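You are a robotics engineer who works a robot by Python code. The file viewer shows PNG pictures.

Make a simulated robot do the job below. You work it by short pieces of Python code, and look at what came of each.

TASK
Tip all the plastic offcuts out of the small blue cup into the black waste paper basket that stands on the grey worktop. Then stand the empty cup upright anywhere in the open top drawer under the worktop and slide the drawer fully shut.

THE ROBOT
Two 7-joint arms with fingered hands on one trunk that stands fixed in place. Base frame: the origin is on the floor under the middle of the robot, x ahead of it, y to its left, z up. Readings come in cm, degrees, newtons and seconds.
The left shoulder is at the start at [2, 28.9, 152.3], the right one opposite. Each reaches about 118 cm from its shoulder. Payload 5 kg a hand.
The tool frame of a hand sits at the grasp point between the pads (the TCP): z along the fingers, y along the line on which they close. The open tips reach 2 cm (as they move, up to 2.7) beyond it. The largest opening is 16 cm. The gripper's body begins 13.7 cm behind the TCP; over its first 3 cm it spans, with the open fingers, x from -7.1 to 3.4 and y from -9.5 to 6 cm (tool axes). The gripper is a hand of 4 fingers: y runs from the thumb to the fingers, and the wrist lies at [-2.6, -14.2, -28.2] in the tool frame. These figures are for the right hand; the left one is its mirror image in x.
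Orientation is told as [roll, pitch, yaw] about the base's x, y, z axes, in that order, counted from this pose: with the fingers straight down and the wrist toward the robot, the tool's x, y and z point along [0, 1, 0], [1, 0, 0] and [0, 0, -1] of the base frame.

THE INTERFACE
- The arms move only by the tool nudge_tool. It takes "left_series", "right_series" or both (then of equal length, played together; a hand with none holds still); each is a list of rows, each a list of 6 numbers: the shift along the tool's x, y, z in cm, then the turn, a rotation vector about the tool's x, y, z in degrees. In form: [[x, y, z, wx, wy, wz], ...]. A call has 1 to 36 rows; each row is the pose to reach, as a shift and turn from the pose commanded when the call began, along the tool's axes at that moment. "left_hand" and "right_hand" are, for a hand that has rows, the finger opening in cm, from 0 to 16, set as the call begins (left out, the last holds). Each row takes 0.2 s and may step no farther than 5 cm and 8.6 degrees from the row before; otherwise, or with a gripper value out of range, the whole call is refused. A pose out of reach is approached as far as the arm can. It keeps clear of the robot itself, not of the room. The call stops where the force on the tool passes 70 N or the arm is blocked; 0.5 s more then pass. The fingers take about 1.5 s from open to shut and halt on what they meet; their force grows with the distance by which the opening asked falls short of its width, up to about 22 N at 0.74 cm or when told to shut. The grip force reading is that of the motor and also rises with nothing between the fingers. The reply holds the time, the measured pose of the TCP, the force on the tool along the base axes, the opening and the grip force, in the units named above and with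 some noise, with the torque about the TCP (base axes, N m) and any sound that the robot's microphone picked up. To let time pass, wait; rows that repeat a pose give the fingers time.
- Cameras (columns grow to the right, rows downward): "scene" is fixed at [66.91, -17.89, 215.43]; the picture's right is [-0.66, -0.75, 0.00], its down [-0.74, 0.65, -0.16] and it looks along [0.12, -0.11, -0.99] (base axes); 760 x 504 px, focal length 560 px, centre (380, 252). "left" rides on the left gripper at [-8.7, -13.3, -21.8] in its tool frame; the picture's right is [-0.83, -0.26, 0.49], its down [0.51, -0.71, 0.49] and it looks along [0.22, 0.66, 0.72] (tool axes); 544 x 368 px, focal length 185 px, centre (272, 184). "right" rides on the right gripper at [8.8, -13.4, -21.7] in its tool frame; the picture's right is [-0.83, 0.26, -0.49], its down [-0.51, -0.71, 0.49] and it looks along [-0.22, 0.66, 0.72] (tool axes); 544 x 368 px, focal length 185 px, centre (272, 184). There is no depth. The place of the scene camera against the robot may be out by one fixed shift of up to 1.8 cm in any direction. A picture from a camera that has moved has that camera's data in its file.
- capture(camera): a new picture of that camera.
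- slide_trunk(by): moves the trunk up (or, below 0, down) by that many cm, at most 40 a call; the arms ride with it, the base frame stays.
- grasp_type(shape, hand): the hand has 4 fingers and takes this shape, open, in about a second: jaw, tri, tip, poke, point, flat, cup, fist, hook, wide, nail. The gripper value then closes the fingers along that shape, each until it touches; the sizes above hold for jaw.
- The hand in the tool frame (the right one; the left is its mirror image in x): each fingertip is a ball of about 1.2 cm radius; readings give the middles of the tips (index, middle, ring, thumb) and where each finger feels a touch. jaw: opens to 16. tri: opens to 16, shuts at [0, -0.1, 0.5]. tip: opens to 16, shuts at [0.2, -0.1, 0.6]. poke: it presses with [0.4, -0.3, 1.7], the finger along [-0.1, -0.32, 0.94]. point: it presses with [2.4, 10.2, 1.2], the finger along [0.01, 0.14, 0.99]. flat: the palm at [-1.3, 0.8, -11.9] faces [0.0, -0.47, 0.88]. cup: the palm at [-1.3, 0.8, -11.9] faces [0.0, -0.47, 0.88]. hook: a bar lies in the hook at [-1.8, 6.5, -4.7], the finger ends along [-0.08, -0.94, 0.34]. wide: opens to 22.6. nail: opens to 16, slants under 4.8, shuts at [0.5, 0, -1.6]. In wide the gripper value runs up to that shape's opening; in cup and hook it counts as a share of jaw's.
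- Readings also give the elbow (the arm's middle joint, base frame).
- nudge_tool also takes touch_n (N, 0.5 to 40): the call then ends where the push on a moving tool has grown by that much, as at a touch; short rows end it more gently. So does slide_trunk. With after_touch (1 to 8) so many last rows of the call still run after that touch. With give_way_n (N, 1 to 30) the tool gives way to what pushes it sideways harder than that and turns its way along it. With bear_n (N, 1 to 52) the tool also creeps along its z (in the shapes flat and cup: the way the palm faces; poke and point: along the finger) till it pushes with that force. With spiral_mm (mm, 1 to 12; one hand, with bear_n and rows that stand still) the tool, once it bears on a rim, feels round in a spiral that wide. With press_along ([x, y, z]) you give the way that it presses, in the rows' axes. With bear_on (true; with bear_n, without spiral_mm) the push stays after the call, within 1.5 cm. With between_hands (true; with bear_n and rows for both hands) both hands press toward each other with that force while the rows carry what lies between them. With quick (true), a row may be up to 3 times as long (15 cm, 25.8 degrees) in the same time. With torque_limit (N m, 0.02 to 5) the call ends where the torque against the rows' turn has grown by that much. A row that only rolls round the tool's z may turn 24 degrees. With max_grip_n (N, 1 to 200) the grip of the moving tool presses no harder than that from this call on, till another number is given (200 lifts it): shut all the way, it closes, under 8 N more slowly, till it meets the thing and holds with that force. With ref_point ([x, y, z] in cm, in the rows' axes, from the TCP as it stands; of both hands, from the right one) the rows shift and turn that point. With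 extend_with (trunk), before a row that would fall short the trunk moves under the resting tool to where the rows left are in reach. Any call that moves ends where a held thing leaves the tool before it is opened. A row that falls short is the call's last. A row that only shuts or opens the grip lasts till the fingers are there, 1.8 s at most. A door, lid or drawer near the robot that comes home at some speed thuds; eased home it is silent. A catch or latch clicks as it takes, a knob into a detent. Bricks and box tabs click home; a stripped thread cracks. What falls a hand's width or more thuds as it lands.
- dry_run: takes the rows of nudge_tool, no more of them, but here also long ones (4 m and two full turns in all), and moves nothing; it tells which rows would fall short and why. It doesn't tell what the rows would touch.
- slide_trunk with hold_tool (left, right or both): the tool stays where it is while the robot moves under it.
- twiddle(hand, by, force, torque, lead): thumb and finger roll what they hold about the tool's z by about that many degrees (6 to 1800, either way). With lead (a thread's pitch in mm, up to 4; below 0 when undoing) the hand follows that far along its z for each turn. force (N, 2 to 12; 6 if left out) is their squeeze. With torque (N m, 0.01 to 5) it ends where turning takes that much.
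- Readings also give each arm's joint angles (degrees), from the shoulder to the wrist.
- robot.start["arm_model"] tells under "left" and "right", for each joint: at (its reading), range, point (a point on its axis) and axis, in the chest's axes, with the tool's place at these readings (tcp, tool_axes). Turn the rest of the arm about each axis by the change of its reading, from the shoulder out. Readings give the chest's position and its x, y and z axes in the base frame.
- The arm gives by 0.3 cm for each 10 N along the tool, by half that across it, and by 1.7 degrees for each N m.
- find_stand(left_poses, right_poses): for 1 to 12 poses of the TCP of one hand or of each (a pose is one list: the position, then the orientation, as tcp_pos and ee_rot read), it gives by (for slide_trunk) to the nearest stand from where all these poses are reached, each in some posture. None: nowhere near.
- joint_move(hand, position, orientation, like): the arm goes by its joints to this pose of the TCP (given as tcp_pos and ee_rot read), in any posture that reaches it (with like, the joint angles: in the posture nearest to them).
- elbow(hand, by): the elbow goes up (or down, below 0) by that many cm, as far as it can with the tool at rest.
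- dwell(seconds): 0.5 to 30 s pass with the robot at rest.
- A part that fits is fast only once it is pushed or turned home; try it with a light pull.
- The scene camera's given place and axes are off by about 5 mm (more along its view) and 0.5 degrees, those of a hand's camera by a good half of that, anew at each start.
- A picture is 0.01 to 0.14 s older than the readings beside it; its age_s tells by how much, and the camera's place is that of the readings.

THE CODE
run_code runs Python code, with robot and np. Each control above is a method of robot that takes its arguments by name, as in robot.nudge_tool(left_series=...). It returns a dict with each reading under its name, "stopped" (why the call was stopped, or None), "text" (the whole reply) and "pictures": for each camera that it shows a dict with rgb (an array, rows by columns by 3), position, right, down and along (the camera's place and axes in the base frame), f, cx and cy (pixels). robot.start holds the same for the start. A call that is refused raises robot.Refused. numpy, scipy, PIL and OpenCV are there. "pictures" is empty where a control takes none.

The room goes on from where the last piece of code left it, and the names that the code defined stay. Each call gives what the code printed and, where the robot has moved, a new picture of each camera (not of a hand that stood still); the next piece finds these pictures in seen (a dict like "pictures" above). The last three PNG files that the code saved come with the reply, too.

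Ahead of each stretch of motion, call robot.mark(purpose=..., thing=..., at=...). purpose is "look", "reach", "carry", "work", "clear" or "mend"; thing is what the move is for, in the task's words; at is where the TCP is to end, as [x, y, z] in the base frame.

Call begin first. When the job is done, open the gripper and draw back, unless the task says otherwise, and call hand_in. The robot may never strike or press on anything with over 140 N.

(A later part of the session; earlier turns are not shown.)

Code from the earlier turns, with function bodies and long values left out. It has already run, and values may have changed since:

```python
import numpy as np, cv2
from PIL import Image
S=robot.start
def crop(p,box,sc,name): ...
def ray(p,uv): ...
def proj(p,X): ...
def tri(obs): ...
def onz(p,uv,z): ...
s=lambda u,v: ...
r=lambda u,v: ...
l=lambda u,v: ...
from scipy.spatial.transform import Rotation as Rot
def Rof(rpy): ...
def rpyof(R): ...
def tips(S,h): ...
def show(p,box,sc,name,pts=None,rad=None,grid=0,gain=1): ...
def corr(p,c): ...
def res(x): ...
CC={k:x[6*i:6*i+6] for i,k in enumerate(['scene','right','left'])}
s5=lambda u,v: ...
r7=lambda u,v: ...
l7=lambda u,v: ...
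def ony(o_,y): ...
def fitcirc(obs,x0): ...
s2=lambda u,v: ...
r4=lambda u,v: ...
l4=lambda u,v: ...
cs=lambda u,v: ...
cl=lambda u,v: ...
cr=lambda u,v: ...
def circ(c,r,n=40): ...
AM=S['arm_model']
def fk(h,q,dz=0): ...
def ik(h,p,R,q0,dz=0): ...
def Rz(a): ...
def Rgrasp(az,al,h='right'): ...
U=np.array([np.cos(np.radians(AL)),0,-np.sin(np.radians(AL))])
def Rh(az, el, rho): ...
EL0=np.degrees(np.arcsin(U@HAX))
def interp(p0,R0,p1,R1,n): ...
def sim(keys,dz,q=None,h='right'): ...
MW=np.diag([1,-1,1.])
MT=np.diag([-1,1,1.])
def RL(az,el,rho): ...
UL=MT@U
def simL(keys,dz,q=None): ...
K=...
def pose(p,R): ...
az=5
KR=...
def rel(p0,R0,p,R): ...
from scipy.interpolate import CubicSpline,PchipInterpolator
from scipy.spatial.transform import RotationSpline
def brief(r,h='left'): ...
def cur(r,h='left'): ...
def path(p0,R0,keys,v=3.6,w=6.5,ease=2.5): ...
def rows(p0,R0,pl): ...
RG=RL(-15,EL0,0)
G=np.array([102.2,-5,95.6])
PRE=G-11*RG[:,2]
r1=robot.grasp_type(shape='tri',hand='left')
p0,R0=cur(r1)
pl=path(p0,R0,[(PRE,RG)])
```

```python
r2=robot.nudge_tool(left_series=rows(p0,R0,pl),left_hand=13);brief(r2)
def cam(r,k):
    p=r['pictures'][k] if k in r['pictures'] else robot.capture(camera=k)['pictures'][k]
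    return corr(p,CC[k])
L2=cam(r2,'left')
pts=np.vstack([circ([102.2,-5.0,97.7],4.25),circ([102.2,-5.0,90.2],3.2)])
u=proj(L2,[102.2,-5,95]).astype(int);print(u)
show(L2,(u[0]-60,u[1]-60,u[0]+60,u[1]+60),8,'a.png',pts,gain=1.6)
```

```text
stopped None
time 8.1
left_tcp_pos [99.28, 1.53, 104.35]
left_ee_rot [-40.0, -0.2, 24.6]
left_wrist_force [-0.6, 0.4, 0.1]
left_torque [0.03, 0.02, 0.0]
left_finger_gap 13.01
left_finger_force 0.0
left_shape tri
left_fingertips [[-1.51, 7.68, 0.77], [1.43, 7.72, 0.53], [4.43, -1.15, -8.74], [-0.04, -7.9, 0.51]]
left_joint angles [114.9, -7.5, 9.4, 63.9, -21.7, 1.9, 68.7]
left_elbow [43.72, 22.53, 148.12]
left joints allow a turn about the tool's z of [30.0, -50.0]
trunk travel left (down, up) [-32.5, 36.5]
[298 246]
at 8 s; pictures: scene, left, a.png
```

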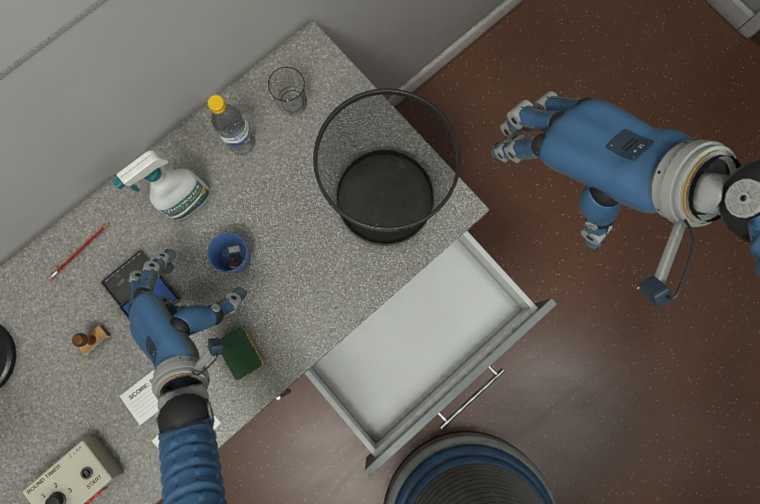

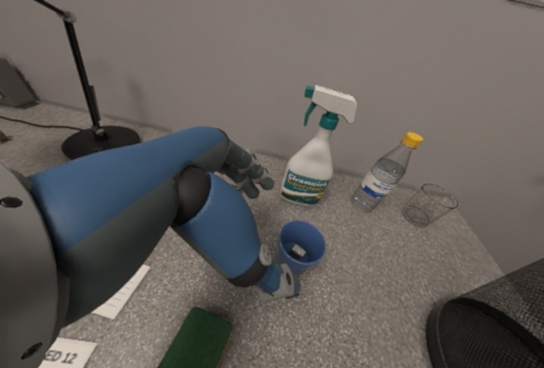

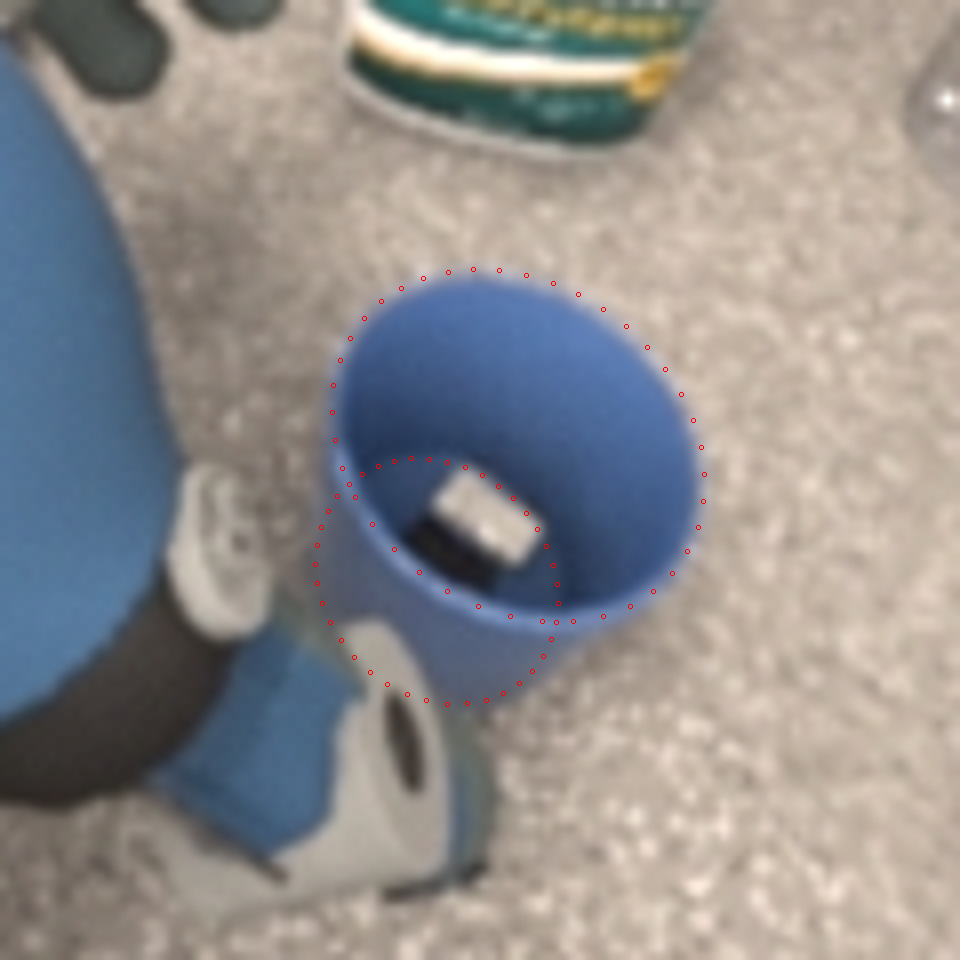

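```python
G=np.array([101.9,-4.75,95.4])
p0,R0=cur(r2);pl=path(p0,R0,[(G,RG)],v=2.8,ease=2)
r3=robot.nudge_tool(left_series=rows(p0,R0,pl));brief(r3)
if r3['stopped'] is None and np.linalg.norm(r3['left_wrist_force'])<3:
    r4_=robot.nudge_tool(left_series=[[0]*6],left_hand=0,max_grip_n=12);print(r4_['text'])
    L=cam(r4_,'left');u=proj(L,[102.2,-5,95]).astype(int)
    show(L,(u[0]-70,u[1]-70,u[0]+70,u[1]+70),6,'a.png',pts,gain=1.6)
    show(cam(r4_,'scene'),(160,190,300,330),6,'b.png',pts,gain=1.3)
    show(cam(r4_,'right'),(100,70,190,160),9,'c.png',pts,gain=1.3)
```

```text
stopped None
time 10.0
left_tcp_pos [101.92, -4.94, 95.07]
left_ee_rot [-40.0, 0.4, 24.9]
left_wrist_force [-0.1, 0.5, 0.7]
left_torque [0.04, 0.03, 0.01]
left_finger_gap 13.01
left_finger_force 0.1
left_shape tri
left_fingertips [[-1.51, 7.68, 0.77], [1.43, 7.72, 0.53], [4.43, -1.15, -8.74], [-0.04, -7.9, 0.51]]
left_joint angles [100.2, -14.1, 5.2, 44.9, -18.3, -2.8, 70.2]
left_elbow [45.34, 17.72, 136.95]
left joints allow a turn about the tool's z of [20.0, -30.0]
trunk travel left (down, up) [-32.5, 36.5]
time: 12.9
left_tcp_pos: [101.88, -4.85, 95.09]
left_ee_rot: [-39.9, 0.4, 25.0]
left_wrist_force: [-0.2, 0.4, 0.2]
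left_mean force: [-0.03, -0.12, -0.02]
left_torque: [0.04, 0.02, 0.01]
left_finger_gap: 7.0
left_finger_force: 12.1
left_shape: tri
left_fingertips: [[-1.5, 4.63, 0.6], [1.48, 4.52, 0.64], [4.54, -1.1, -8.98], [-0.03, -5.02, 0.4]]
left_touch: [[-1.53, 3.65, 0.44], [1.17, 3.49, 0.7], -, [-0.28, -3.93, 0.42]]
left_joint angles: [100.2, -14.2, 4.9, 44.8, -18.2, -2.7, 70.4]
left_elbow: [45.51, 17.71, 136.77]
right_tcp_pos: [66.99, -49.17, 135.8]
right_ee_rot: [0.2, 0.2, 0.1]
right_wrist_force: [0.9, -0.2, -0.2]
right_mean force: [0.1, 0.15, 0.01]
right_torque: [0.0, 0.01, 0.02]
right_finger_gap: 15.94
right_finger_force: 0.0
right_shape: jaw
right_fingertips: [[1.11, 9.08, 0.49], [-1.85, 9.16, 0.61], [-4.82, 9.3, -0.03], [-0.08, -9.36, 0.28]]
right_joint angles: [165.3, 1.9, -28.0, 95.1, 32.7, -40.7, -45.4]
right_elbow: [16.17, -31.95, 174.96]
left joints allow a turn about the tool's z of: [20.0, -30.0]
trunk travel left (down, up): [-32.5, 36.5]
chest position: [1.2, -0.39, 132.45]
chest axes: [[1.0, 0.0, -0.0086], [0.0, 1.0, 0.0024], [0.0086, -0.0024, 1.0]]
at 13 s; pictures: scene, left, a.png, b.png, c.png
```

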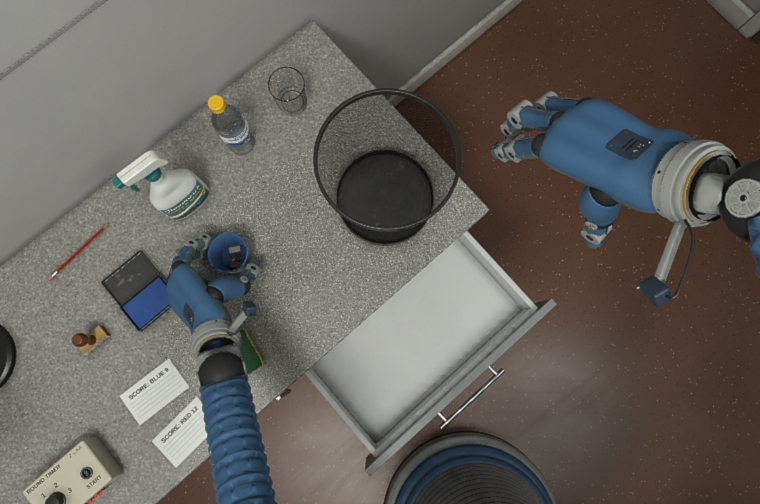

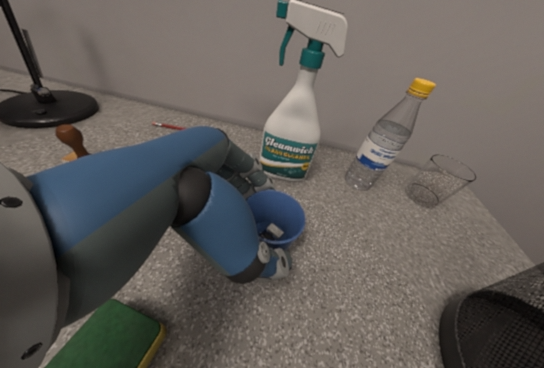

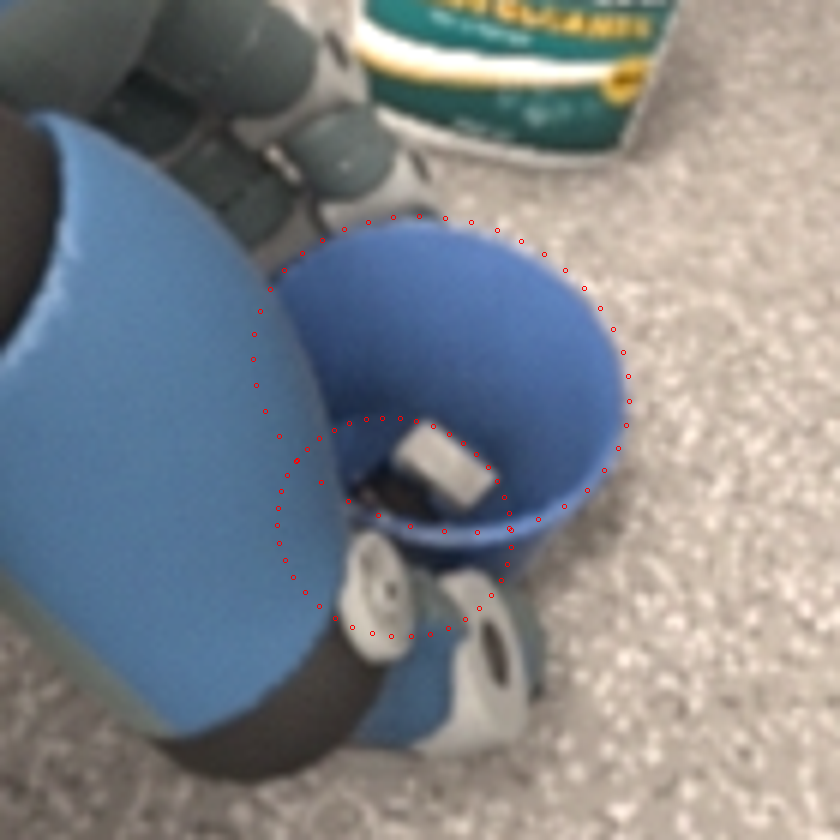

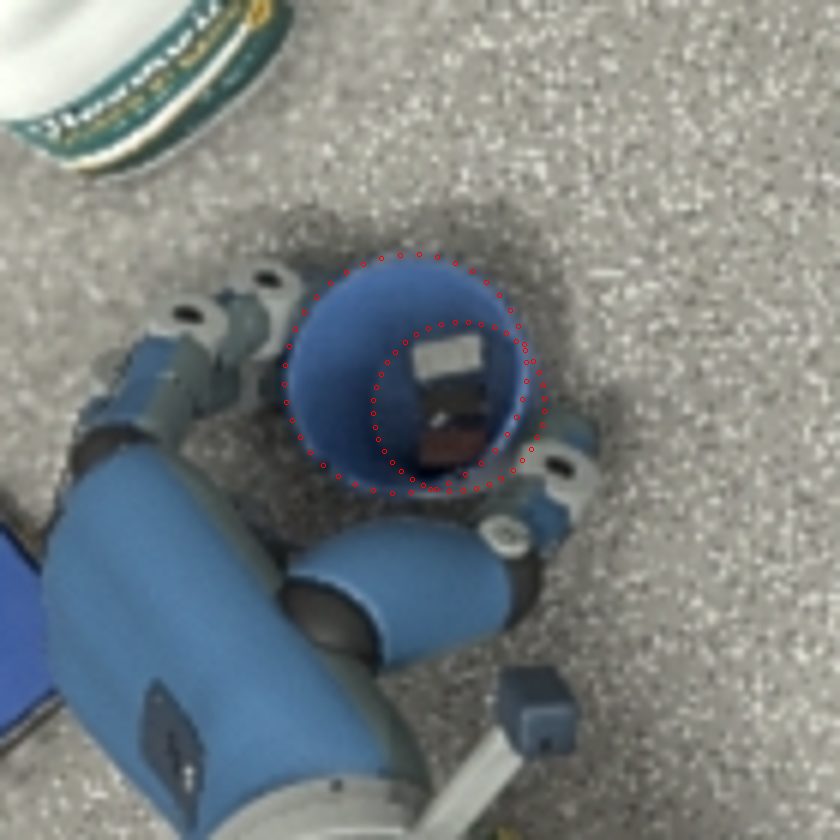

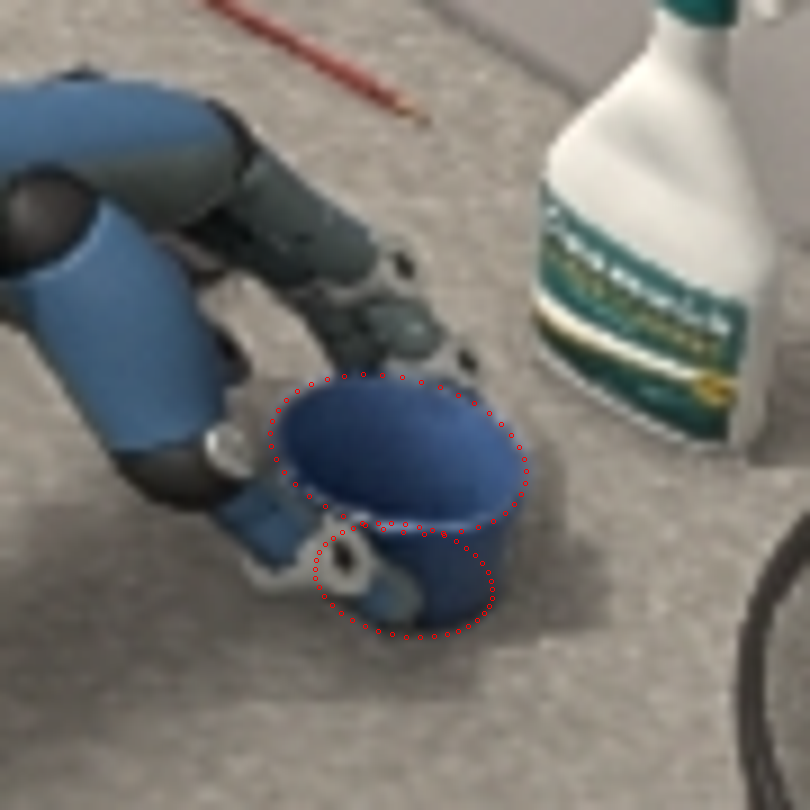

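```python
pg,Rg=cur(r4_)
rim_t=Rg.T@(np.array([102.05,-5.05,97.65])-pg);u_t=Rg.T@np.array([0,0,1.]);bot_t=rim_t-7.45*u_t
cup_t=np.vstack([(circ([102.05,-5.05,97.65],4.3,24)-pg)@Rg,(circ([102.05,-5.05,90.2],3.2,24)-pg)@Rg])
hand_t=np.array([[-1.5,4.6,.6],[1.5,4.5,.6],[0,-5,.4],[4.5,-1,-9],[0,-7,-4],[-2,-6,-9],[-2,8,-5],[1.5,8,-5],[6,4,-6],[6,5,-12],[-2,5,-12],[0,-7,-15],[6,-5,-18],[-2,-5,-18],[-8.7,-13.3,-21.8],[2.6,-14.2,-28.2]])
BC=np.array([90.3,-38.8,119.6])
def basket_d(X):
    rr=np.linalg.norm(X[:,:2]-BC[:2],axis=1);z=np.minimum(X[:,2],BC[2]);rw=13.1-(BC[2]-z)*0.09
    return np.hypot(rr-rw,X[:,2]-z)
def report(pl,step=1):
    for p,R in pl[::step]+[pl[-1]]:
        u=R@u_t;g=np.array([0,0,-1.]);d=g-(g@u)*u;d/=np.linalg.norm(d)+1e-9
        print(np.round(p,1),'tilt',round(np.degrees(np.arccos(np.clip(u[2],-1,1)))),'lip',np.round(p+R@rim_t+4.1*d,1),'cupclr',round(basket_d(p+cup_t@R.T).min(),1),'handclr',round(basket_d(p+hand_t@R.T).min(),1),'cam',np.round(p+R@hand_t[-2]))
KA=[([101.3,-4.8,103],RG),([98,-8,121],RL(-18,-35,0)),([94,-19,129.5],RL(-23,-30,3)),([90.5,-35,129],RL(-30,-22,20))]
KB=[([90.5,-36.5,128],RL(-30,-10,70)),([90.5,-37,127.5],RL(-30,-3,110)),([90,-37.5,127.5],RL(-30,0,148))]
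plA=path(pg,Rg,KA);print(len(plA));report(plA,2)
plB=path(*KA[-1],KB,w=5);print(len(plB));report(plB,3)
print(robot.dry_run(left_series=rows(pg,Rg,plA[::2]+[plA[-1]]+plB[::2]+[plB[-1]]))['text'])
```

```text
19
[101.8  -4.8  95.8] tilt 0 lip [98.  -5.9 98.3] cupclr 20.3 handclr 21.5 cam [ 87.  -4. 118.]
[101.5  -4.8 101.4] tilt 0 lip [ 97.6  -5.9 103.9] cupclr 19.7 handclr 20.9 cam [ 86.  -4. 124.]
[100.6  -5.1 108.3] tilt 1 lip [ 96.7  -5.6 110.8] cupclr 18.5 handclr 19.9 cam [ 85.  -4. 130.]
[ 99.4  -6.2 115.1] tilt 1 lip [ 95.5  -6.  117.6] cupclr 16.4 handclr 18.0 cam [ 84.  -5. 137.]
[ 97.8  -8.3 121.6] tilt 3 lip [ 93.9  -7.4 123.9] cupclr 14.6 handclr 15.6 cam [ 82.  -6. 143.]
[ 96.  -12.6 126.7] tilt 5 lip [ 92.  -11.7 128.9] cupclr 10.6 handclr 12.9 cam [ 79. -10. 148.]
[ 94.1 -18.6 129.5] tilt 8 lip [ 89.8 -18.4 131.5] cupclr 6.5 handclr 10.5 cam [ 77. -15. 150.]
[ 92.4 -25.4 129.5] tilt 14 lip [ 87.9 -26.3 131. ] cupclr 4.4 handclr 8.4 cam [ 73. -21. 148.]
[ 91.  -32.3 129.2] tilt 21 lip [ 86.4 -33.6 130.1] cupclr 5.9 handclr 9.5 cam [ 71. -27. 146.]
[ 90.5 -35.  129. ] tilt 23 lip [ 85.9 -36.4 129.7] cupclr 7.6 handclr 10.3 cam [ 70. -29. 145.]
[ 90.5 -35.  129. ] tilt 23 lip [ 85.9 -36.4 129.7] cupclr 7.6 handclr 10.3 cam [ 70. -29. 145.]
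29
[ 90.5 -35.  129. ] tilt 24 lip [ 85.9 -36.5 129.6] cupclr 7.7 handclr 10.3 cam [ 69. -30. 145.]
[ 90.5 -35.5 128.7] tilt 35 lip [ 86.  -37.5 128.4] cupclr 7.8 handclr 9.4 cam [ 68. -31. 142.]
[ 90.5 -36.  128.4] tilt 48 lip [ 86.3 -38.1 127. ] cupclr 7.9 handclr 8.6 cam [ 66. -32. 139.]
[ 90.5 -36.3 128.1] tilt 61 lip [ 86.7 -38.3 125.7] cupclr 8.0 handclr 8.0 cam [ 65. -32. 135.]
[ 90.5 -36.6 127.9] tilt 74 lip [ 87.2 -38.2 124.5] cupclr 8.1 handclr 7.6 cam [ 64. -32. 131.]
[ 90.5 -36.8 127.7] tilt 87 lip [ 88.  -38.  123.5] cupclr 8.2 handclr 7.4 cam [ 64. -31. 127.]
[ 90.5 -36.9 127.5] tilt 100 lip [ 88.9 -37.7 122.8] cupclr 8.5 handclr 7.5 cam [ 64. -31. 124.]
[ 90.5 -37.1 127.5] tilt 112 lip [ 89.8 -37.5 122.5] cupclr 9.2 handclr 6.9 cam [ 65. -30. 122.]
[ 90.3 -37.3 127.5] tilt 123 lip [ 90.5 -37.4 122.5] cupclr 9.2 handclr 6.4 cam [ 66. -28. 120.]
[ 90.  -37.5 127.5] tilt 132 lip [ 91.  -37.5 122.5] cupclr 9.1 handclr 5.3 cam [ 67. -27. 119.]
[ 90.  -37.5 127.5] tilt 132 lip [ 91.  -37.5 122.6] cupclr 9.1 handclr 5.1 cam [ 67. -27. 119.]
left hand would fall short: row 25, 26, 27 (row 25: joint 2, 5 at its end (1 is at the shoulder); short by 0.2 cm and 5.0 degrees; another posture of the arm reaches the last pose; with extend_with the robot looks for a place from which the rows are in reach)
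left fingertips at the last pose, as now bent (base frame): [[90.9, -41.8, 125.8], [90.8, -41.9, 128.8], [80.4, -37.8, 131.7], [89.4, -32.4, 127.9]]
at 13 s; pictures: scene
```

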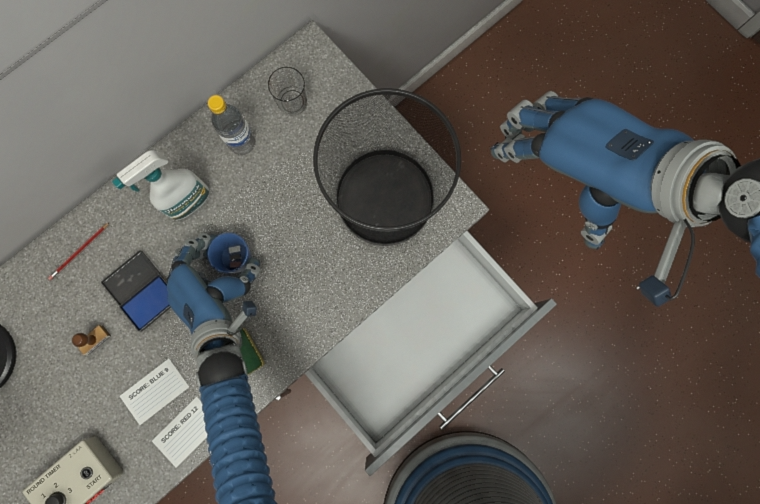

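```python
def plan(az,el,rho,az0=None):
    az0=az if az0 is None else az0
    KA=[([101.3,-4.8,103],RG),([98,-8,121],RL(-20,-35,0)),([94,-19,129.5],RL((az0-22)/2,-30,3)),([90.5,-35,129],RL(az0,-22,20))]
    KB=[([90.5,-36.5,128],RL((az+az0)/2,-13+el*.5,70)),([90.5,-37,127.5],RL(az,-4+el*.8,110)),([90,-37.5,127.5],RL(az,el,rho))]
    return KA,KB,path(pg,Rg,KA),path(*KA[-1],KB,w=5)
for az,el,rho in [(-35,0,148),(-38,0,148),(-42,0,148),(-46,0,148),(-30,-8,165),(-36,-8,165),(-42,-8,165)]:
    KA,KB,plA,plB=plan(az,el,rho)
    print(az,el,rho,round(np.degrees(np.arccos((plB[-1][1]@u_t)[2]))),robot.dry_run(left_series=rows(pg,Rg,plA[::2]+[plA[-1]]+plB[::2]+[plB[-1]]))['text'].split('\n')[0])
    q=np.array(r4_['left_joint angles']);out=[]
    for p,R in plA+plB:
        q,e=ik('left',p-[1.1,0,-.5],R,q,-20);out.append(np.round(q).astype(int).tolist())
    print(out[12::7],out[-1])
```

```text
-35 0 148 132 left hand would fall short: row 23, 24, 25, 26, 27 (row 23: joint 2, 5 at its end (1 is at the shoulder); short by 0.1 cm and 6.0 degrees; another posture of the arm reaches the last pose; with extend_with the robot looks for a place from which the rows are in reach)
[[128, -11, 27, 58, -22, -12, 59], [123, -23, 30, 46, -35, -8, 55], [122, -23, 37, 47, -100, -9, 82], [119, -22, 45, 53, -147, -19, 88], [116, -23, 48, 56, -164, -30, 67], [111, -23, 54, 56, -164, -35, 30]] [111, -23, 54, 56, -164, -35, 30]
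-38 0 148 132 left hand would fall short: row 22, 23, 24, 25, 26, 27 (row 22: joint 5 at its end (1 is at the shoulder); short by 0.1 cm and 9.0 degrees; another posture of the arm reaches the last pose; with extend_with the robot looks for a place from which the rows are in reach)
[[127, -9, 29, 57, -23, -13, 56], [120, -20, 35, 45, -31, -9, 44], [121, -23, 34, 47, -85, -4, 69], [116, -18, 53, 53, -149, -18, 80], [111, -19, 58, 56, -164, -28, 54], [112, -23, 52, 56, -164, -32, 33]] [112, -23, 52, 56, -164, -32, 33]
-42 0 148 132 every row is in reach
[[126, -8, 32, 56, -24, -14, 53], [116, -17, 45, 42, -33, -13, 33], [119, -20, 39, 45, -45, -4, 20], [122, -23, 35, 53, -4, 12, -48], [119, -23, 40, 58, -2, 25, -88], [115, -23, 43, 60, -4, 32, -121]] [115, -23, 43, 60, -4, 32, -121]
-46 0 148 132 every row is in reach
[[124, -6, 35, 55, -24, -16, 49], [111, -15, 54, 37, -33, -17, 21], [113, -16, 52, 42, -45, -8, 5], [122, -23, 32, 52, -36, 12, -15], [120, -23, 36, 58, -16, 24, -72], [117, -23, 39, 60, -14, 31, -107]] [117, -23, 39, 60, -14, 31, -107]
-30 -8 165 132 every row is in reach
[[130, -13, 24, 59, -21, -11, 63], [123, -23, 34, 48, -72, -13, 91], [119, -23, 44, 44, -92, -19, 68], [116, -23, 53, 46, -121, -25, 53], [111, -23, 60, 49, -142, -32, 32], [105, -23, 66, 51, -153, -37, -2]] [105, -23, 65, 51, -155, -38, -8]
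-36 -8 165 132 every row is in reach
[[128, -10, 28, 58, -22, -12, 58], [122, -22, 31, 46, -30, -8, 48], [120, -23, 38, 43, -67, -10, 47], [119, -23, 45, 48, -120, -14, 60], [117, -23, 49, 53, -147, -22, 49], [113, -23, 52, 55, -155, -28, 17]] [112, -23, 52, 56, -158, -29, 10]
-42 -8 165 132 every row is in reach
[[126, -8, 32, 56, -24, -14, 53], [116, -17, 45, 42, -33, -13, 33], [116, -20, 45, 41, -45, -10, 14], [116, -18, 52, 48, -117, -10, 46], [112, -17, 58, 55, -155, -18, 43], [109, -17, 60, 58, -164, -24, 12]] [98, -13, 78, 59, -164, -28, -20]
at 13 s; pictures: scene
```

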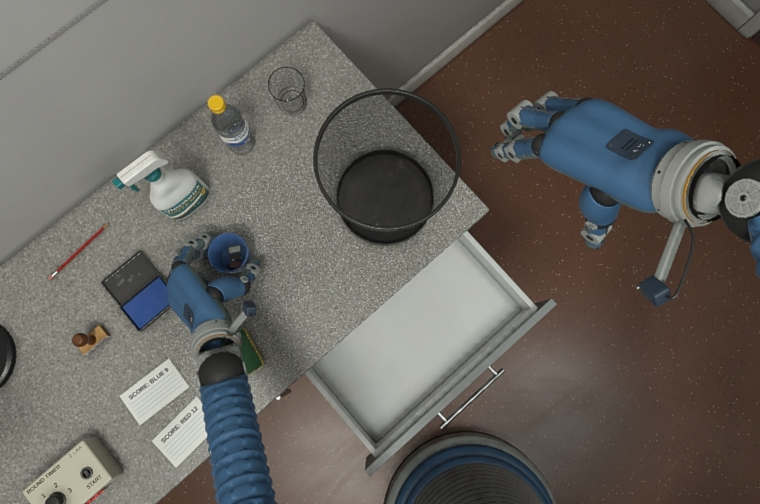

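```python
KA,KB,plA,plB=plan(-45.5,0,148)
report(plA,3);report(plB,4)
d=robot.dry_run(left_series=rows(pg,Rg,plA+plB[1::2]))['text'];print(d)
if d.startswith('every'):
    robot.mark(purpose='carry',thing='small blue cup',at=[90.5,-35,129])
    r5=robot.nudge_tool(left_series=rows(pg,Rg,plA));brief(r5)
    p,R=cur(r5);cp=p+cup_t@R.T
    L=cam(r5,'left');u=proj(L,p).astype(int)
    show(L,(u[0]-70,u[1]-70,u[0]+70,u[1]+70),6,'a.png',cp,gain=1.6)
    show(cam(r5,'scene'),(290,70,490,270),5,'b.png',cp,gain=1.3)
    show(cam(r5,'right'),(130,70,300,240),5,'c.png',cp,gain=1.3)
```

```text
[101.8  -4.8  95.8] tilt 0 lip [98.  -5.8 98.3] cupclr 20.3 handclr 21.5 cam [ 87.  -4. 118.]
[101.1  -4.8 104.8] tilt 1 lip [ 97.2  -5.7 107.4] cupclr 19.2 handclr 20.5 cam [ 86.  -4. 127.]
[ 99.4  -6.2 115.1] tilt 2 lip [ 95.5  -6.  117.6] cupclr 16.4 handclr 18.0 cam [ 84.  -5. 137.]
[ 96.9 -10.2 124.3] tilt 4 lip [ 93.1  -8.9 126.6] cupclr 12.9 handclr 14.6 cam [ 81.  -6. 146.]
[ 94.1 -18.6 129.5] tilt 8 lip [ 90.  -17.7 131.5] cupclr 6.4 handclr 11.0 cam [ 78. -12. 150.]
[ 91.6 -28.8 129.4] tilt 17 lip [ 87.  -28.8 130.6] cupclr 4.6 handclr 8.3 cam [ 74. -19. 147.]
[ 90.5 -35.  129. ] tilt 23 lip [ 85.7 -35.1 129.7] cupclr 7.8 handclr 9.8 cam [ 72. -24. 145.]
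[ 90.5 -35.  129. ] tilt 23 lip [ 85.7 -35.1 129.7] cupclr 7.8 handclr 9.8 cam [ 72. -24. 145.]
[ 90.5 -35.  129. ] tilt 24 lip [ 85.7 -35.2 129.6] cupclr 7.8 handclr 9.8 cam [ 72. -24. 145.]
[ 90.5 -35.7 128.6] tilt 39 lip [ 85.7 -36.6 128. ] cupclr 7.9 handclr 9.0 cam [ 69. -25. 142.]
[ 90.5 -36.2 128.2] tilt 55 lip [ 86.1 -37.2 126.2] cupclr 8.1 handclr 8.3 cam [ 67. -26. 137.]
[ 90.5 -36.6 127.9] tilt 73 lip [ 86.9 -37.4 124.6] cupclr 8.3 handclr 7.7 cam [ 66. -25. 132.]
[ 90.5 -36.8 127.6] tilt 90 lip [ 88.  -37.3 123.3] cupclr 8.5 handclr 7.5 cam [ 67. -24. 127.]
[ 90.5 -37.1 127.5] tilt 108 lip [ 89.4 -37.3 122.6] cupclr 9.1 handclr 7.2 cam [ 68. -23. 123.]
[ 90.3 -37.3 127.5] tilt 123 lip [ 90.5 -37.4 122.5] cupclr 9.1 handclr 6.4 cam [ 69. -22. 120.]
[ 90.  -37.5 127.5] tilt 132 lip [ 91.  -37.7 122.6] cupclr 9.2 handclr 5.1 cam [ 71. -21. 119.]
[ 90.  -37.5 127.5] tilt 132 lip [ 91.  -37.7 122.6] cupclr 9.2 handclr 5.1 cam [ 71. -21. 119.]
every row is in reach
left fingertips at the last pose, as now bent (base frame): [[89.7, -42.0, 125.9], [89.6, -42.0, 128.9], [80.7, -35.3, 131.8], [90.8, -32.5, 127.8]]
stopped None
time 17.1
left_tcp_pos [90.12, -34.93, 129.0]
left_ee_rot [-33.6, -22.4, -17.3]
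left_wrist_force [-0.2, 0.5, -0.3]
left_torque [-0.02, -0.04, 0.05]
left_finger_gap 6.74
left_finger_force 11.6
left_shape tri
left_fingertips [[-1.54, 4.52, 0.58], [1.48, 4.42, 0.61], [4.59, -0.68, -10.33], [0.04, -5.0, 0.57]]
left_touch [[-1.52, 3.57, 0.44], [1.17, 3.4, 0.64], None, [-0.24, -3.88, 0.44]]
left_joint angles [113.1, -13.2, 53.5, 41.6, -38.1, -15.0, 27.4]
left_elbow [42.52, 16.0, 147.05]
left joints allow a turn about the tool's z of [10.0, -30.0]
trunk travel left (down, up) [-32.5, 36.5]
at 17 s; pictures: scene, left, a.png, b.png, c.png
```

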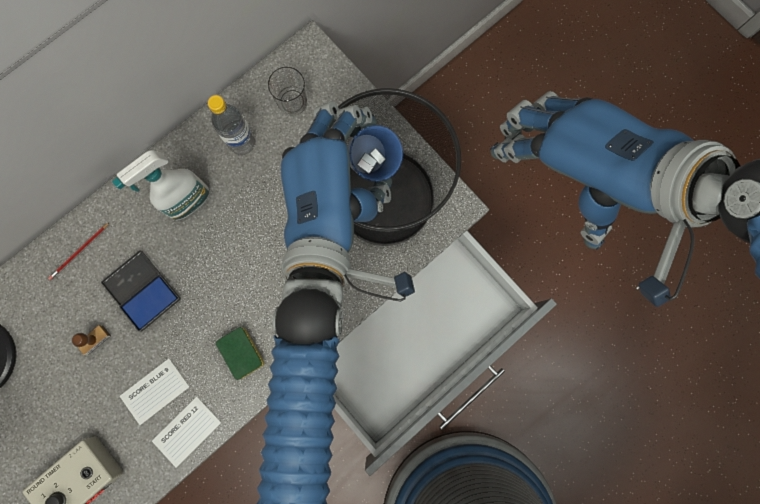

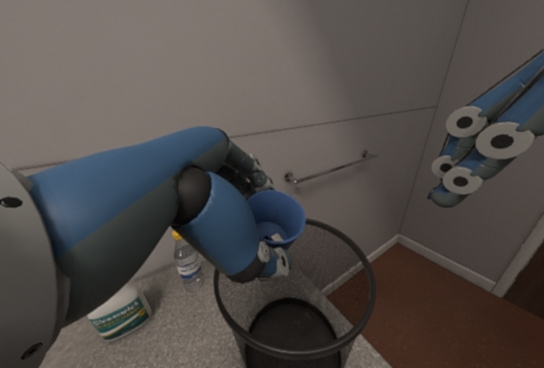

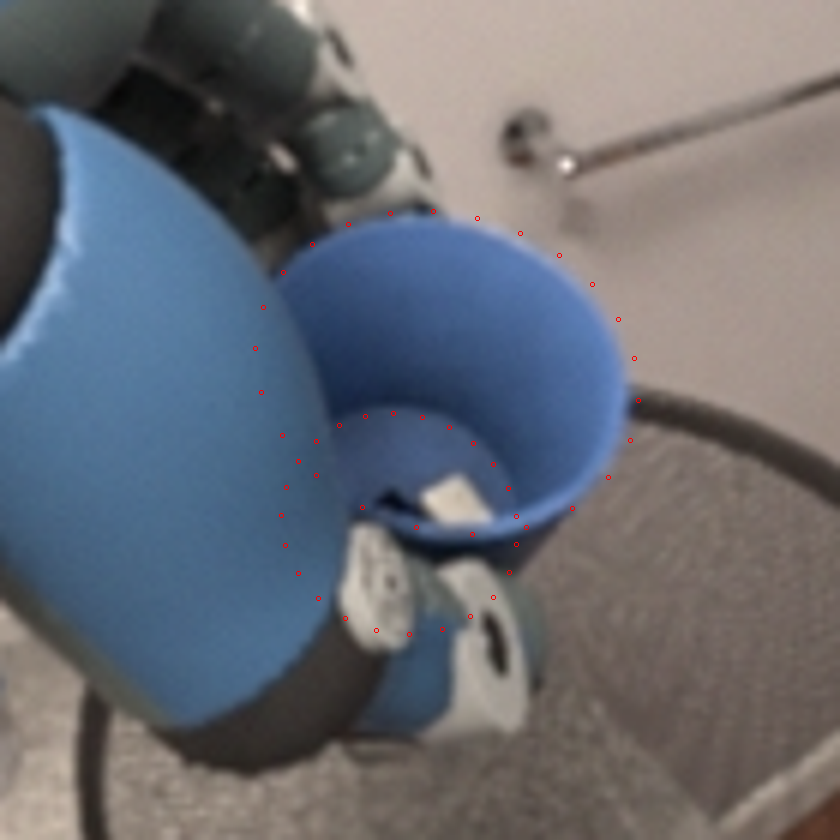

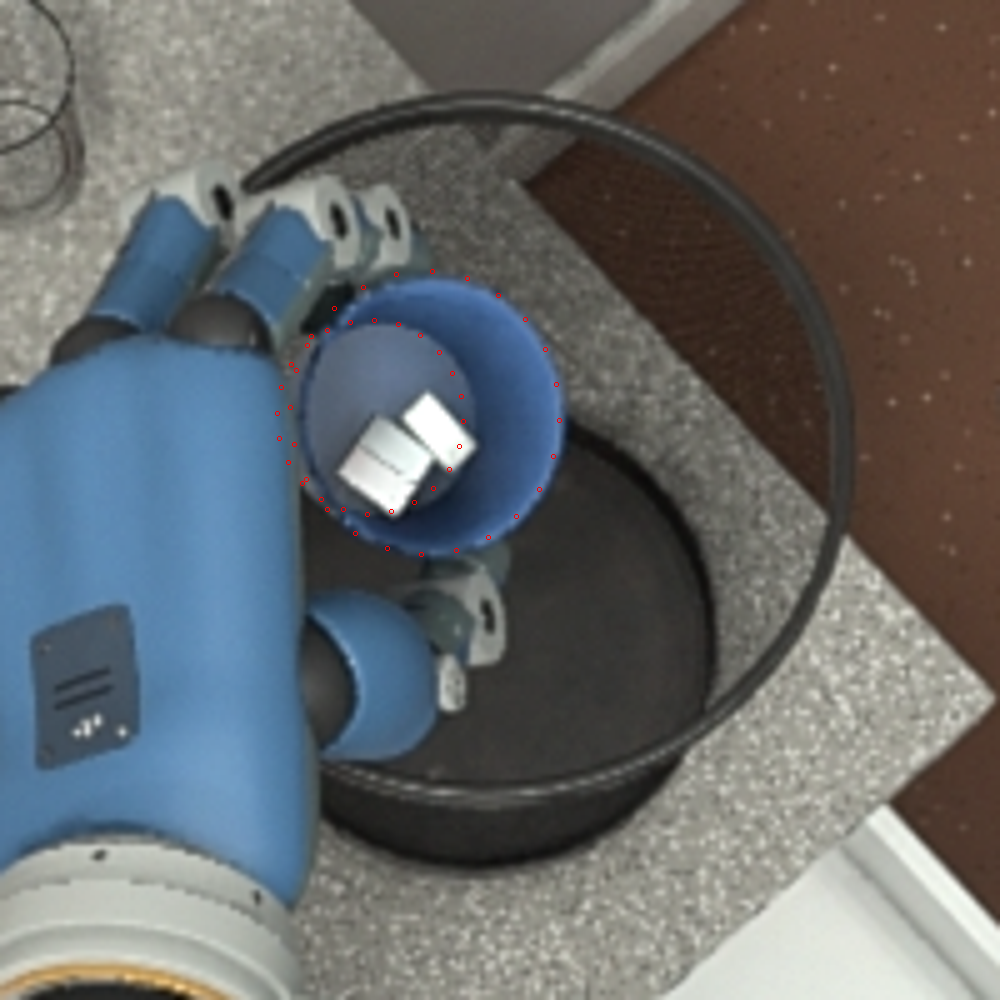

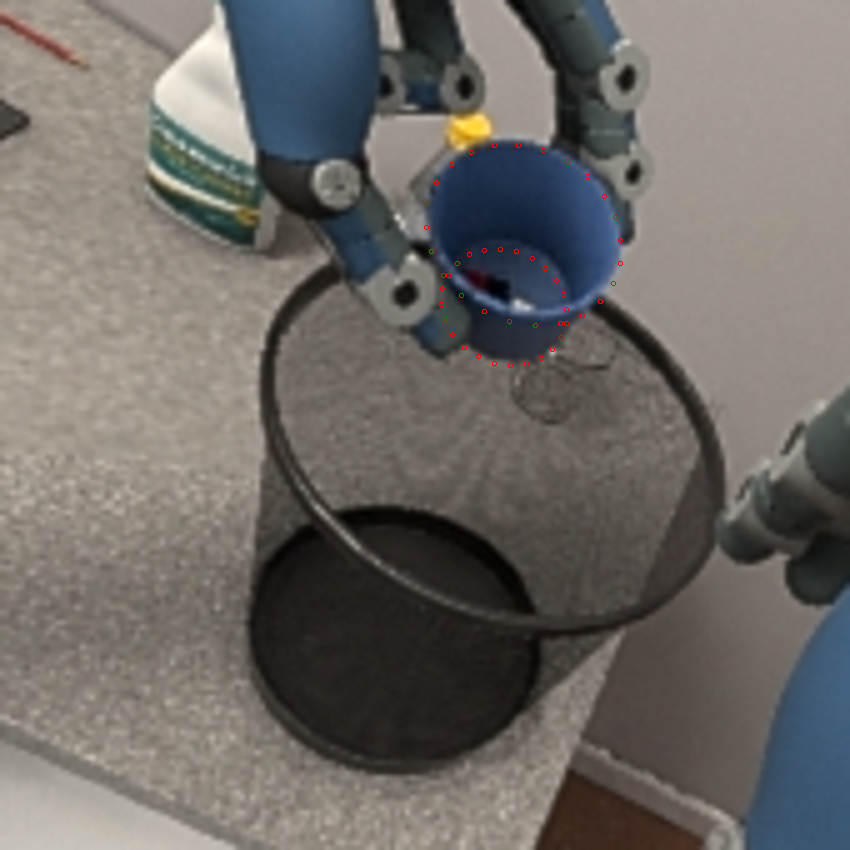

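```python
p0,R0=cur(r5)
KB=[([91.2,-36.8,128],RL(-45.5,-13,70)),([91.3,-37.5,127.3],RL(-45.5,-4,110)),([90.5,-37.7,127.3],RL(-45.5,0,150))]
plB=path(p0,R0,KB,w=5);plB+=[plB[-1]]*2
d=robot.dry_run(left_series=rows(p0,R0,plB))['text'];print(len(plB),d)
if d.startswith('every'):
    robot.mark(purpose='work',thing='plastic offcuts into the black waste paper basket',at=[90.5,-37.7,127.3])
    r6=robot.nudge_tool(left_series=rows(p0,R0,plB));print(r6['text'])
    p,R=cur(r6);cp=p+cup_t@R.T
    L=cam(r6,'left');u=proj(L,p).astype(int)
    show(L,(u[0]-70,u[1]-70,u[0]+70,u[1]+70),6,'a.png',cp,gain=1.6)
    show(cam(r6,'scene'),(290,70,490,270),5,'b.png',None,gain=1.5)
    show(cam(r6,'right'),(130,70,300,240),5,'c.png',None,gain=1.5)
```

```text
31 every row is in reach
left fingertips at the last pose, as now bent (base frame): [[90.7, -42.2, 125.6], [90.5, -42.3, 128.6], [80.1, -35.9, 131.3], [91.7, -32.9, 127.8]]
time: 24.3
left_tcp_pos: [90.61, -37.63, 127.42]
left_ee_rot: [93.6, 4.4, -97.7]
left_wrist_force: [0.2, -0.1, 0.4]
left_mean force: [-0.39, -0.05, -0.18]
left_torque: [0.02, 0.02, -0.04]
left_finger_gap: 6.73
left_finger_force: 12.0
left_shape: tri
left_fingertips: [[-1.54, 4.52, 0.58], [1.48, 4.42, 0.61], [4.59, -0.68, -10.33], [-0.03, -5.1, 0.63]]
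left_touch: [[-1.53, 3.63, 0.43], [1.12, 3.42, 0.69], -, [-0.24, -4.01, 0.53]]
left_joint angles: [115.6, -22.2, 40.1, 59.5, -14.1, 30.8, -111.1]
left_elbow: [39.74, 9.89, 147.3]
right_tcp_pos: [66.98, -49.14, 135.82]
right_ee_rot: [0.2, 0.2, 0.1]
right_wrist_force: [0.5, 0.1, 0.5]
right_mean force: [-0.05, 0.31, 0.07]
right_torque: [-0.01, 0.03, 0.0]
right_finger_gap: 15.94
right_finger_force: 0.0
right_shape: jaw
right_fingertips: [[1.11, 9.08, 0.49], [-1.85, 9.16, 0.61], [-4.82, 9.3, -0.03], [-0.08, -9.36, 0.28]]
right_joint angles: [165.2, 1.5, -28.0, 94.6, 32.7, -41.2, -44.9]
right_elbow: [16.37, -31.71, 174.22]
left joints allow a turn about the tool's z of: [10.0, -60.0]
trunk travel left (down, up): [-32.5, 36.5]
chest position: [1.05, -0.56, 131.99]
chest axes: [[1.0, 0.0, -0.0077], [0.0, 1.0, 0.004], [0.0077, -0.004, 1.0]]
heard: thud, thud, thud, thud
at 24 s; pictures: scene, left, a.png, b.png, c.png
```

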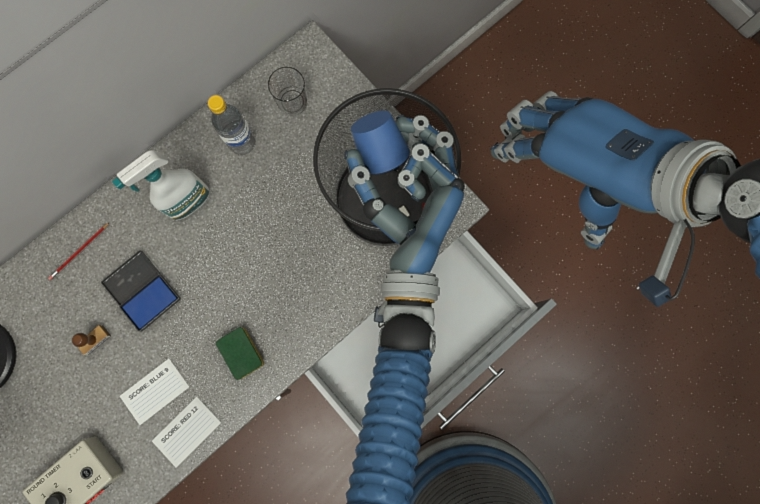

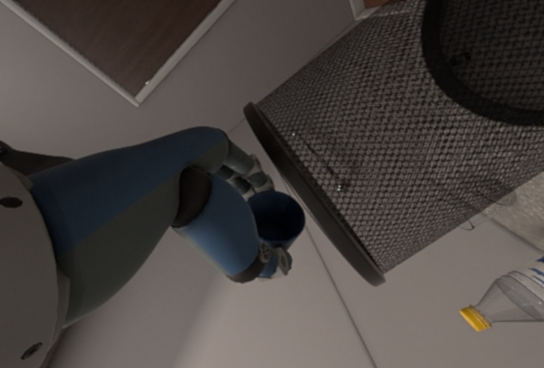

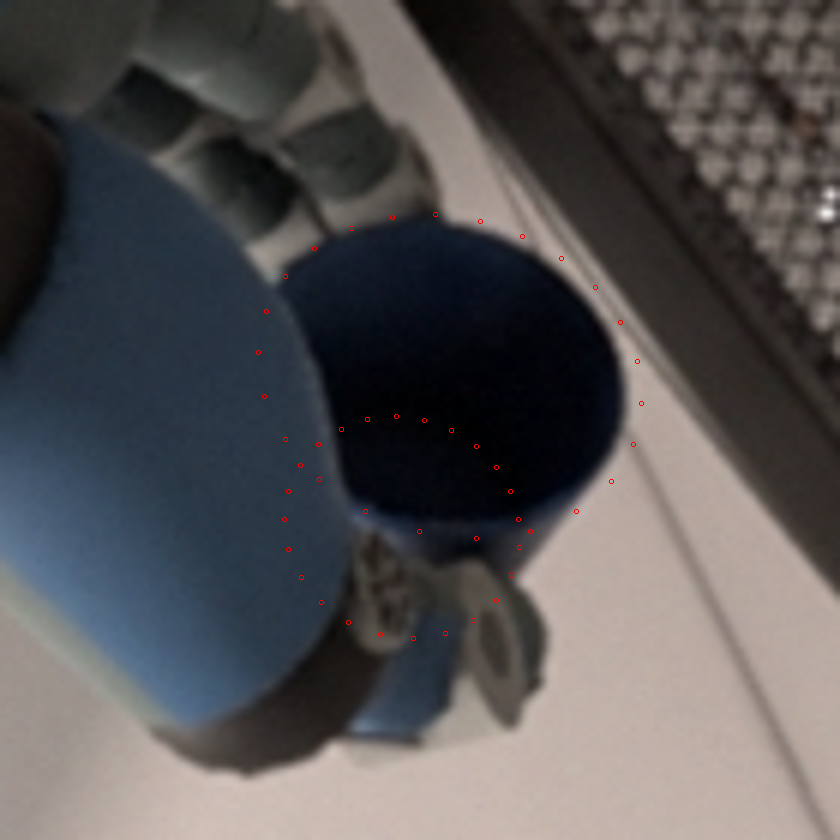

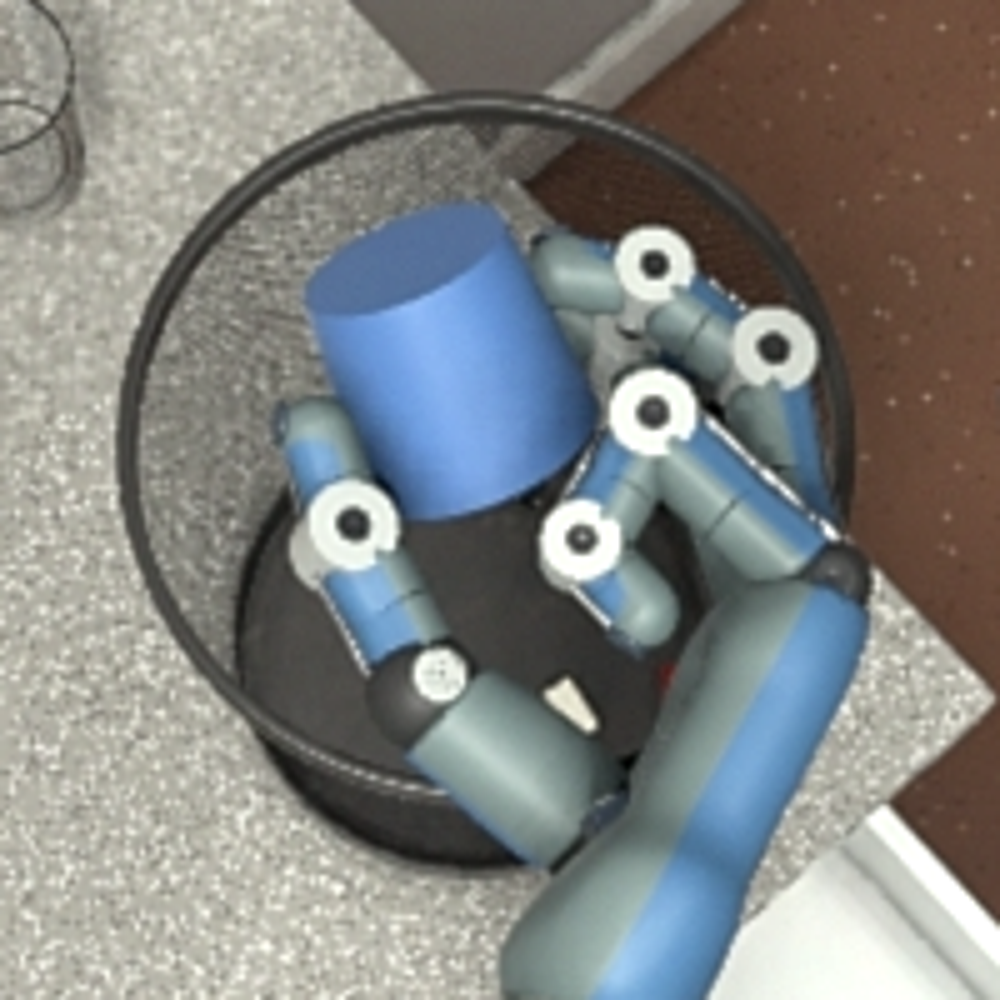

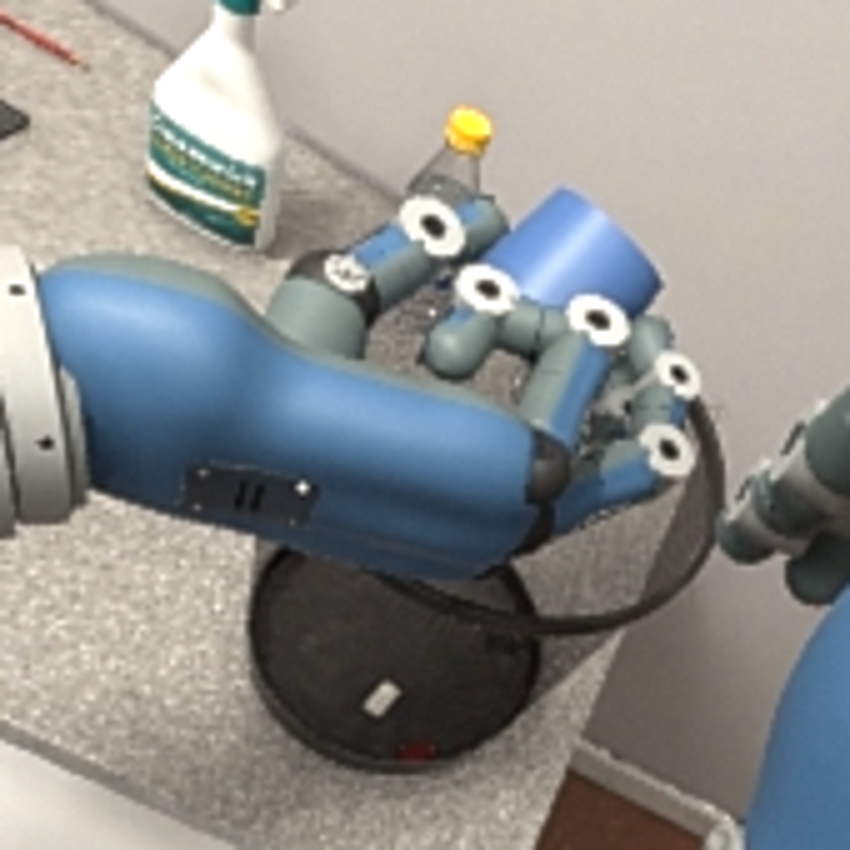

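```python
def avg(k,n=6):
    ps=[robot.capture(camera=k)['pictures'][k] for _ in range(n)]
    q=corr(ps[-1],CC[k]);q['rgb']=np.mean([a['rgb'].astype(float) for a in ps],0);return q
def gam(p,g=.5):
    q=dict(p);q['rgb']=255*(p['rgb']/255.)**g;return q
L=avg('left');Rr=avg('right')
a=show(gam(L,.45),(235,175,325,265),8,None,gain=1.6);b=show(gam(Rr,.6),(170,165,250,235),10,None,gain=1.5)
im=Image.new('RGB',(1520,720));im.paste(a,(0,0));im.paste(b,(720,0));im.save('a.png')
p0,R0=cur(r6)
KC=[([89.5,-36,128.5],RL(-45,-6,105)),([85,-31,129.5],RL(-43,-18,50)),([74,-23,127],RL(-33,-30,10)),([64,-19,115],RL(-18,EL0,0)),([62,-19,93],RL(-8,EL0,0))]
plC=path(p0,R0,KC,v=4,w=7.5);print(len(plC));report(plC,3)
print(robot.dry_run(left_series=rows(p0,R0,plC[::2]+[plC[-1],(np.array([62,-19,79.5]),RL(-8,EL0,0))]))['text'])
q=np.array(r6['left_joint angles']);out=[]
for p,R in plC+[(np.array([62,-19,79.5]),RL(-8,EL0,0))]:
    q,e=ik('left',p-[1.1,0,-.5],R,q,-20);out.append(np.round(q).astype(int).tolist())
print(out[::4],out[-1])
```

```text
33
[ 90.6 -37.6 127.5] tilt 132 lip [ 91.6 -37.9 122.5] cupclr 9.2 handclr 5.1 cam [ 71. -21. 119.]
[ 90.3 -37.1 127.9] tilt 119 lip [ 90.1 -37.2 122.9] cupclr 9.2 handclr 7.1 cam [ 69. -22. 121.]
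[ 89.6 -36.1 128.4] tilt 101 lip [ 87.9 -36.5 123.7] cupclr 8.7 handclr 8.1 cam [ 66. -23. 126.]
[ 88.5 -34.8 128.9] tilt 82 lip [ 85.4 -35.4 125.1] cupclr 8.1 handclr 7.9 cam [ 64. -23. 131.]
[ 86.7 -32.8 129.4] tilt 62 lip [ 82.6 -33.8 126.8] cupclr 7.0 handclr 6.9 cam [ 63. -22. 137.]
[ 84.2 -30.3 129.5] tilt 43 lip [ 79.6 -31.6 128.5] cupclr 4.7 handclr 6.9 cam [ 62. -21. 142.]
[ 79.6 -26.6 128.6] tilt 25 lip [ 74.9 -27.9 129.2] cupclr 3.8 handclr 9.6 cam [ 60. -19. 145.]
[ 73.3 -22.6 126.7] tilt 10 lip [ 69.  -23.8 128.5] cupclr 7.0 handclr 10.3 cam [ 56. -17. 147.]
[ 65.6 -19.5 118.8] tilt 2 lip [ 61.7 -20.5 121.2] cupclr 13.9 handclr 14.5 cam [ 50. -17. 141.]
[ 62.9 -19.  107.7] tilt 1 lip [ 66.9 -17.8 110.2] cupclr 17.1 handclr 18.5 cam [ 48. -18. 130.]
[ 62.  -19.   96.1] tilt 0 lip [ 58.3 -20.3  98.6] cupclr 18.8 handclr 20.4 cam [ 47. -19. 118.]
[ 62. -19.  93.] tilt 0 lip [ 58.3 -20.4  95.5] cupclr 19.1 handclr 20.8 cam [ 47. -20. 115.]
every row is in reach
left fingertips at the last pose, as now bent (base frame): [[66.8, -18.0, 79.8], [65.5, -16.1, 77.9], [56.2, -10.9, 84.2], [58.0, -22.1, 78.9]]
[[115, -23, 40, 59, -13, 30, -111], [115, -17, 50, 60, -6, 22, -101], [117, -12, 54, 60, 10, 15, -91], [123, -10, 50, 63, 32, 8, -79], [130, -8, 44, 72, 53, 7, -65], [134, 2, 50, 91, 61, 22, -48], [134, 3, 55, 111, 57, 45, -18], [122, -6, 52, 113, 48, 61, 3], [110, -12, 46, 108, 41, 67, 12]] [95, -16, 38, 98, 32, 68, 16]
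at 24 s; pictures: scene, a.png
```

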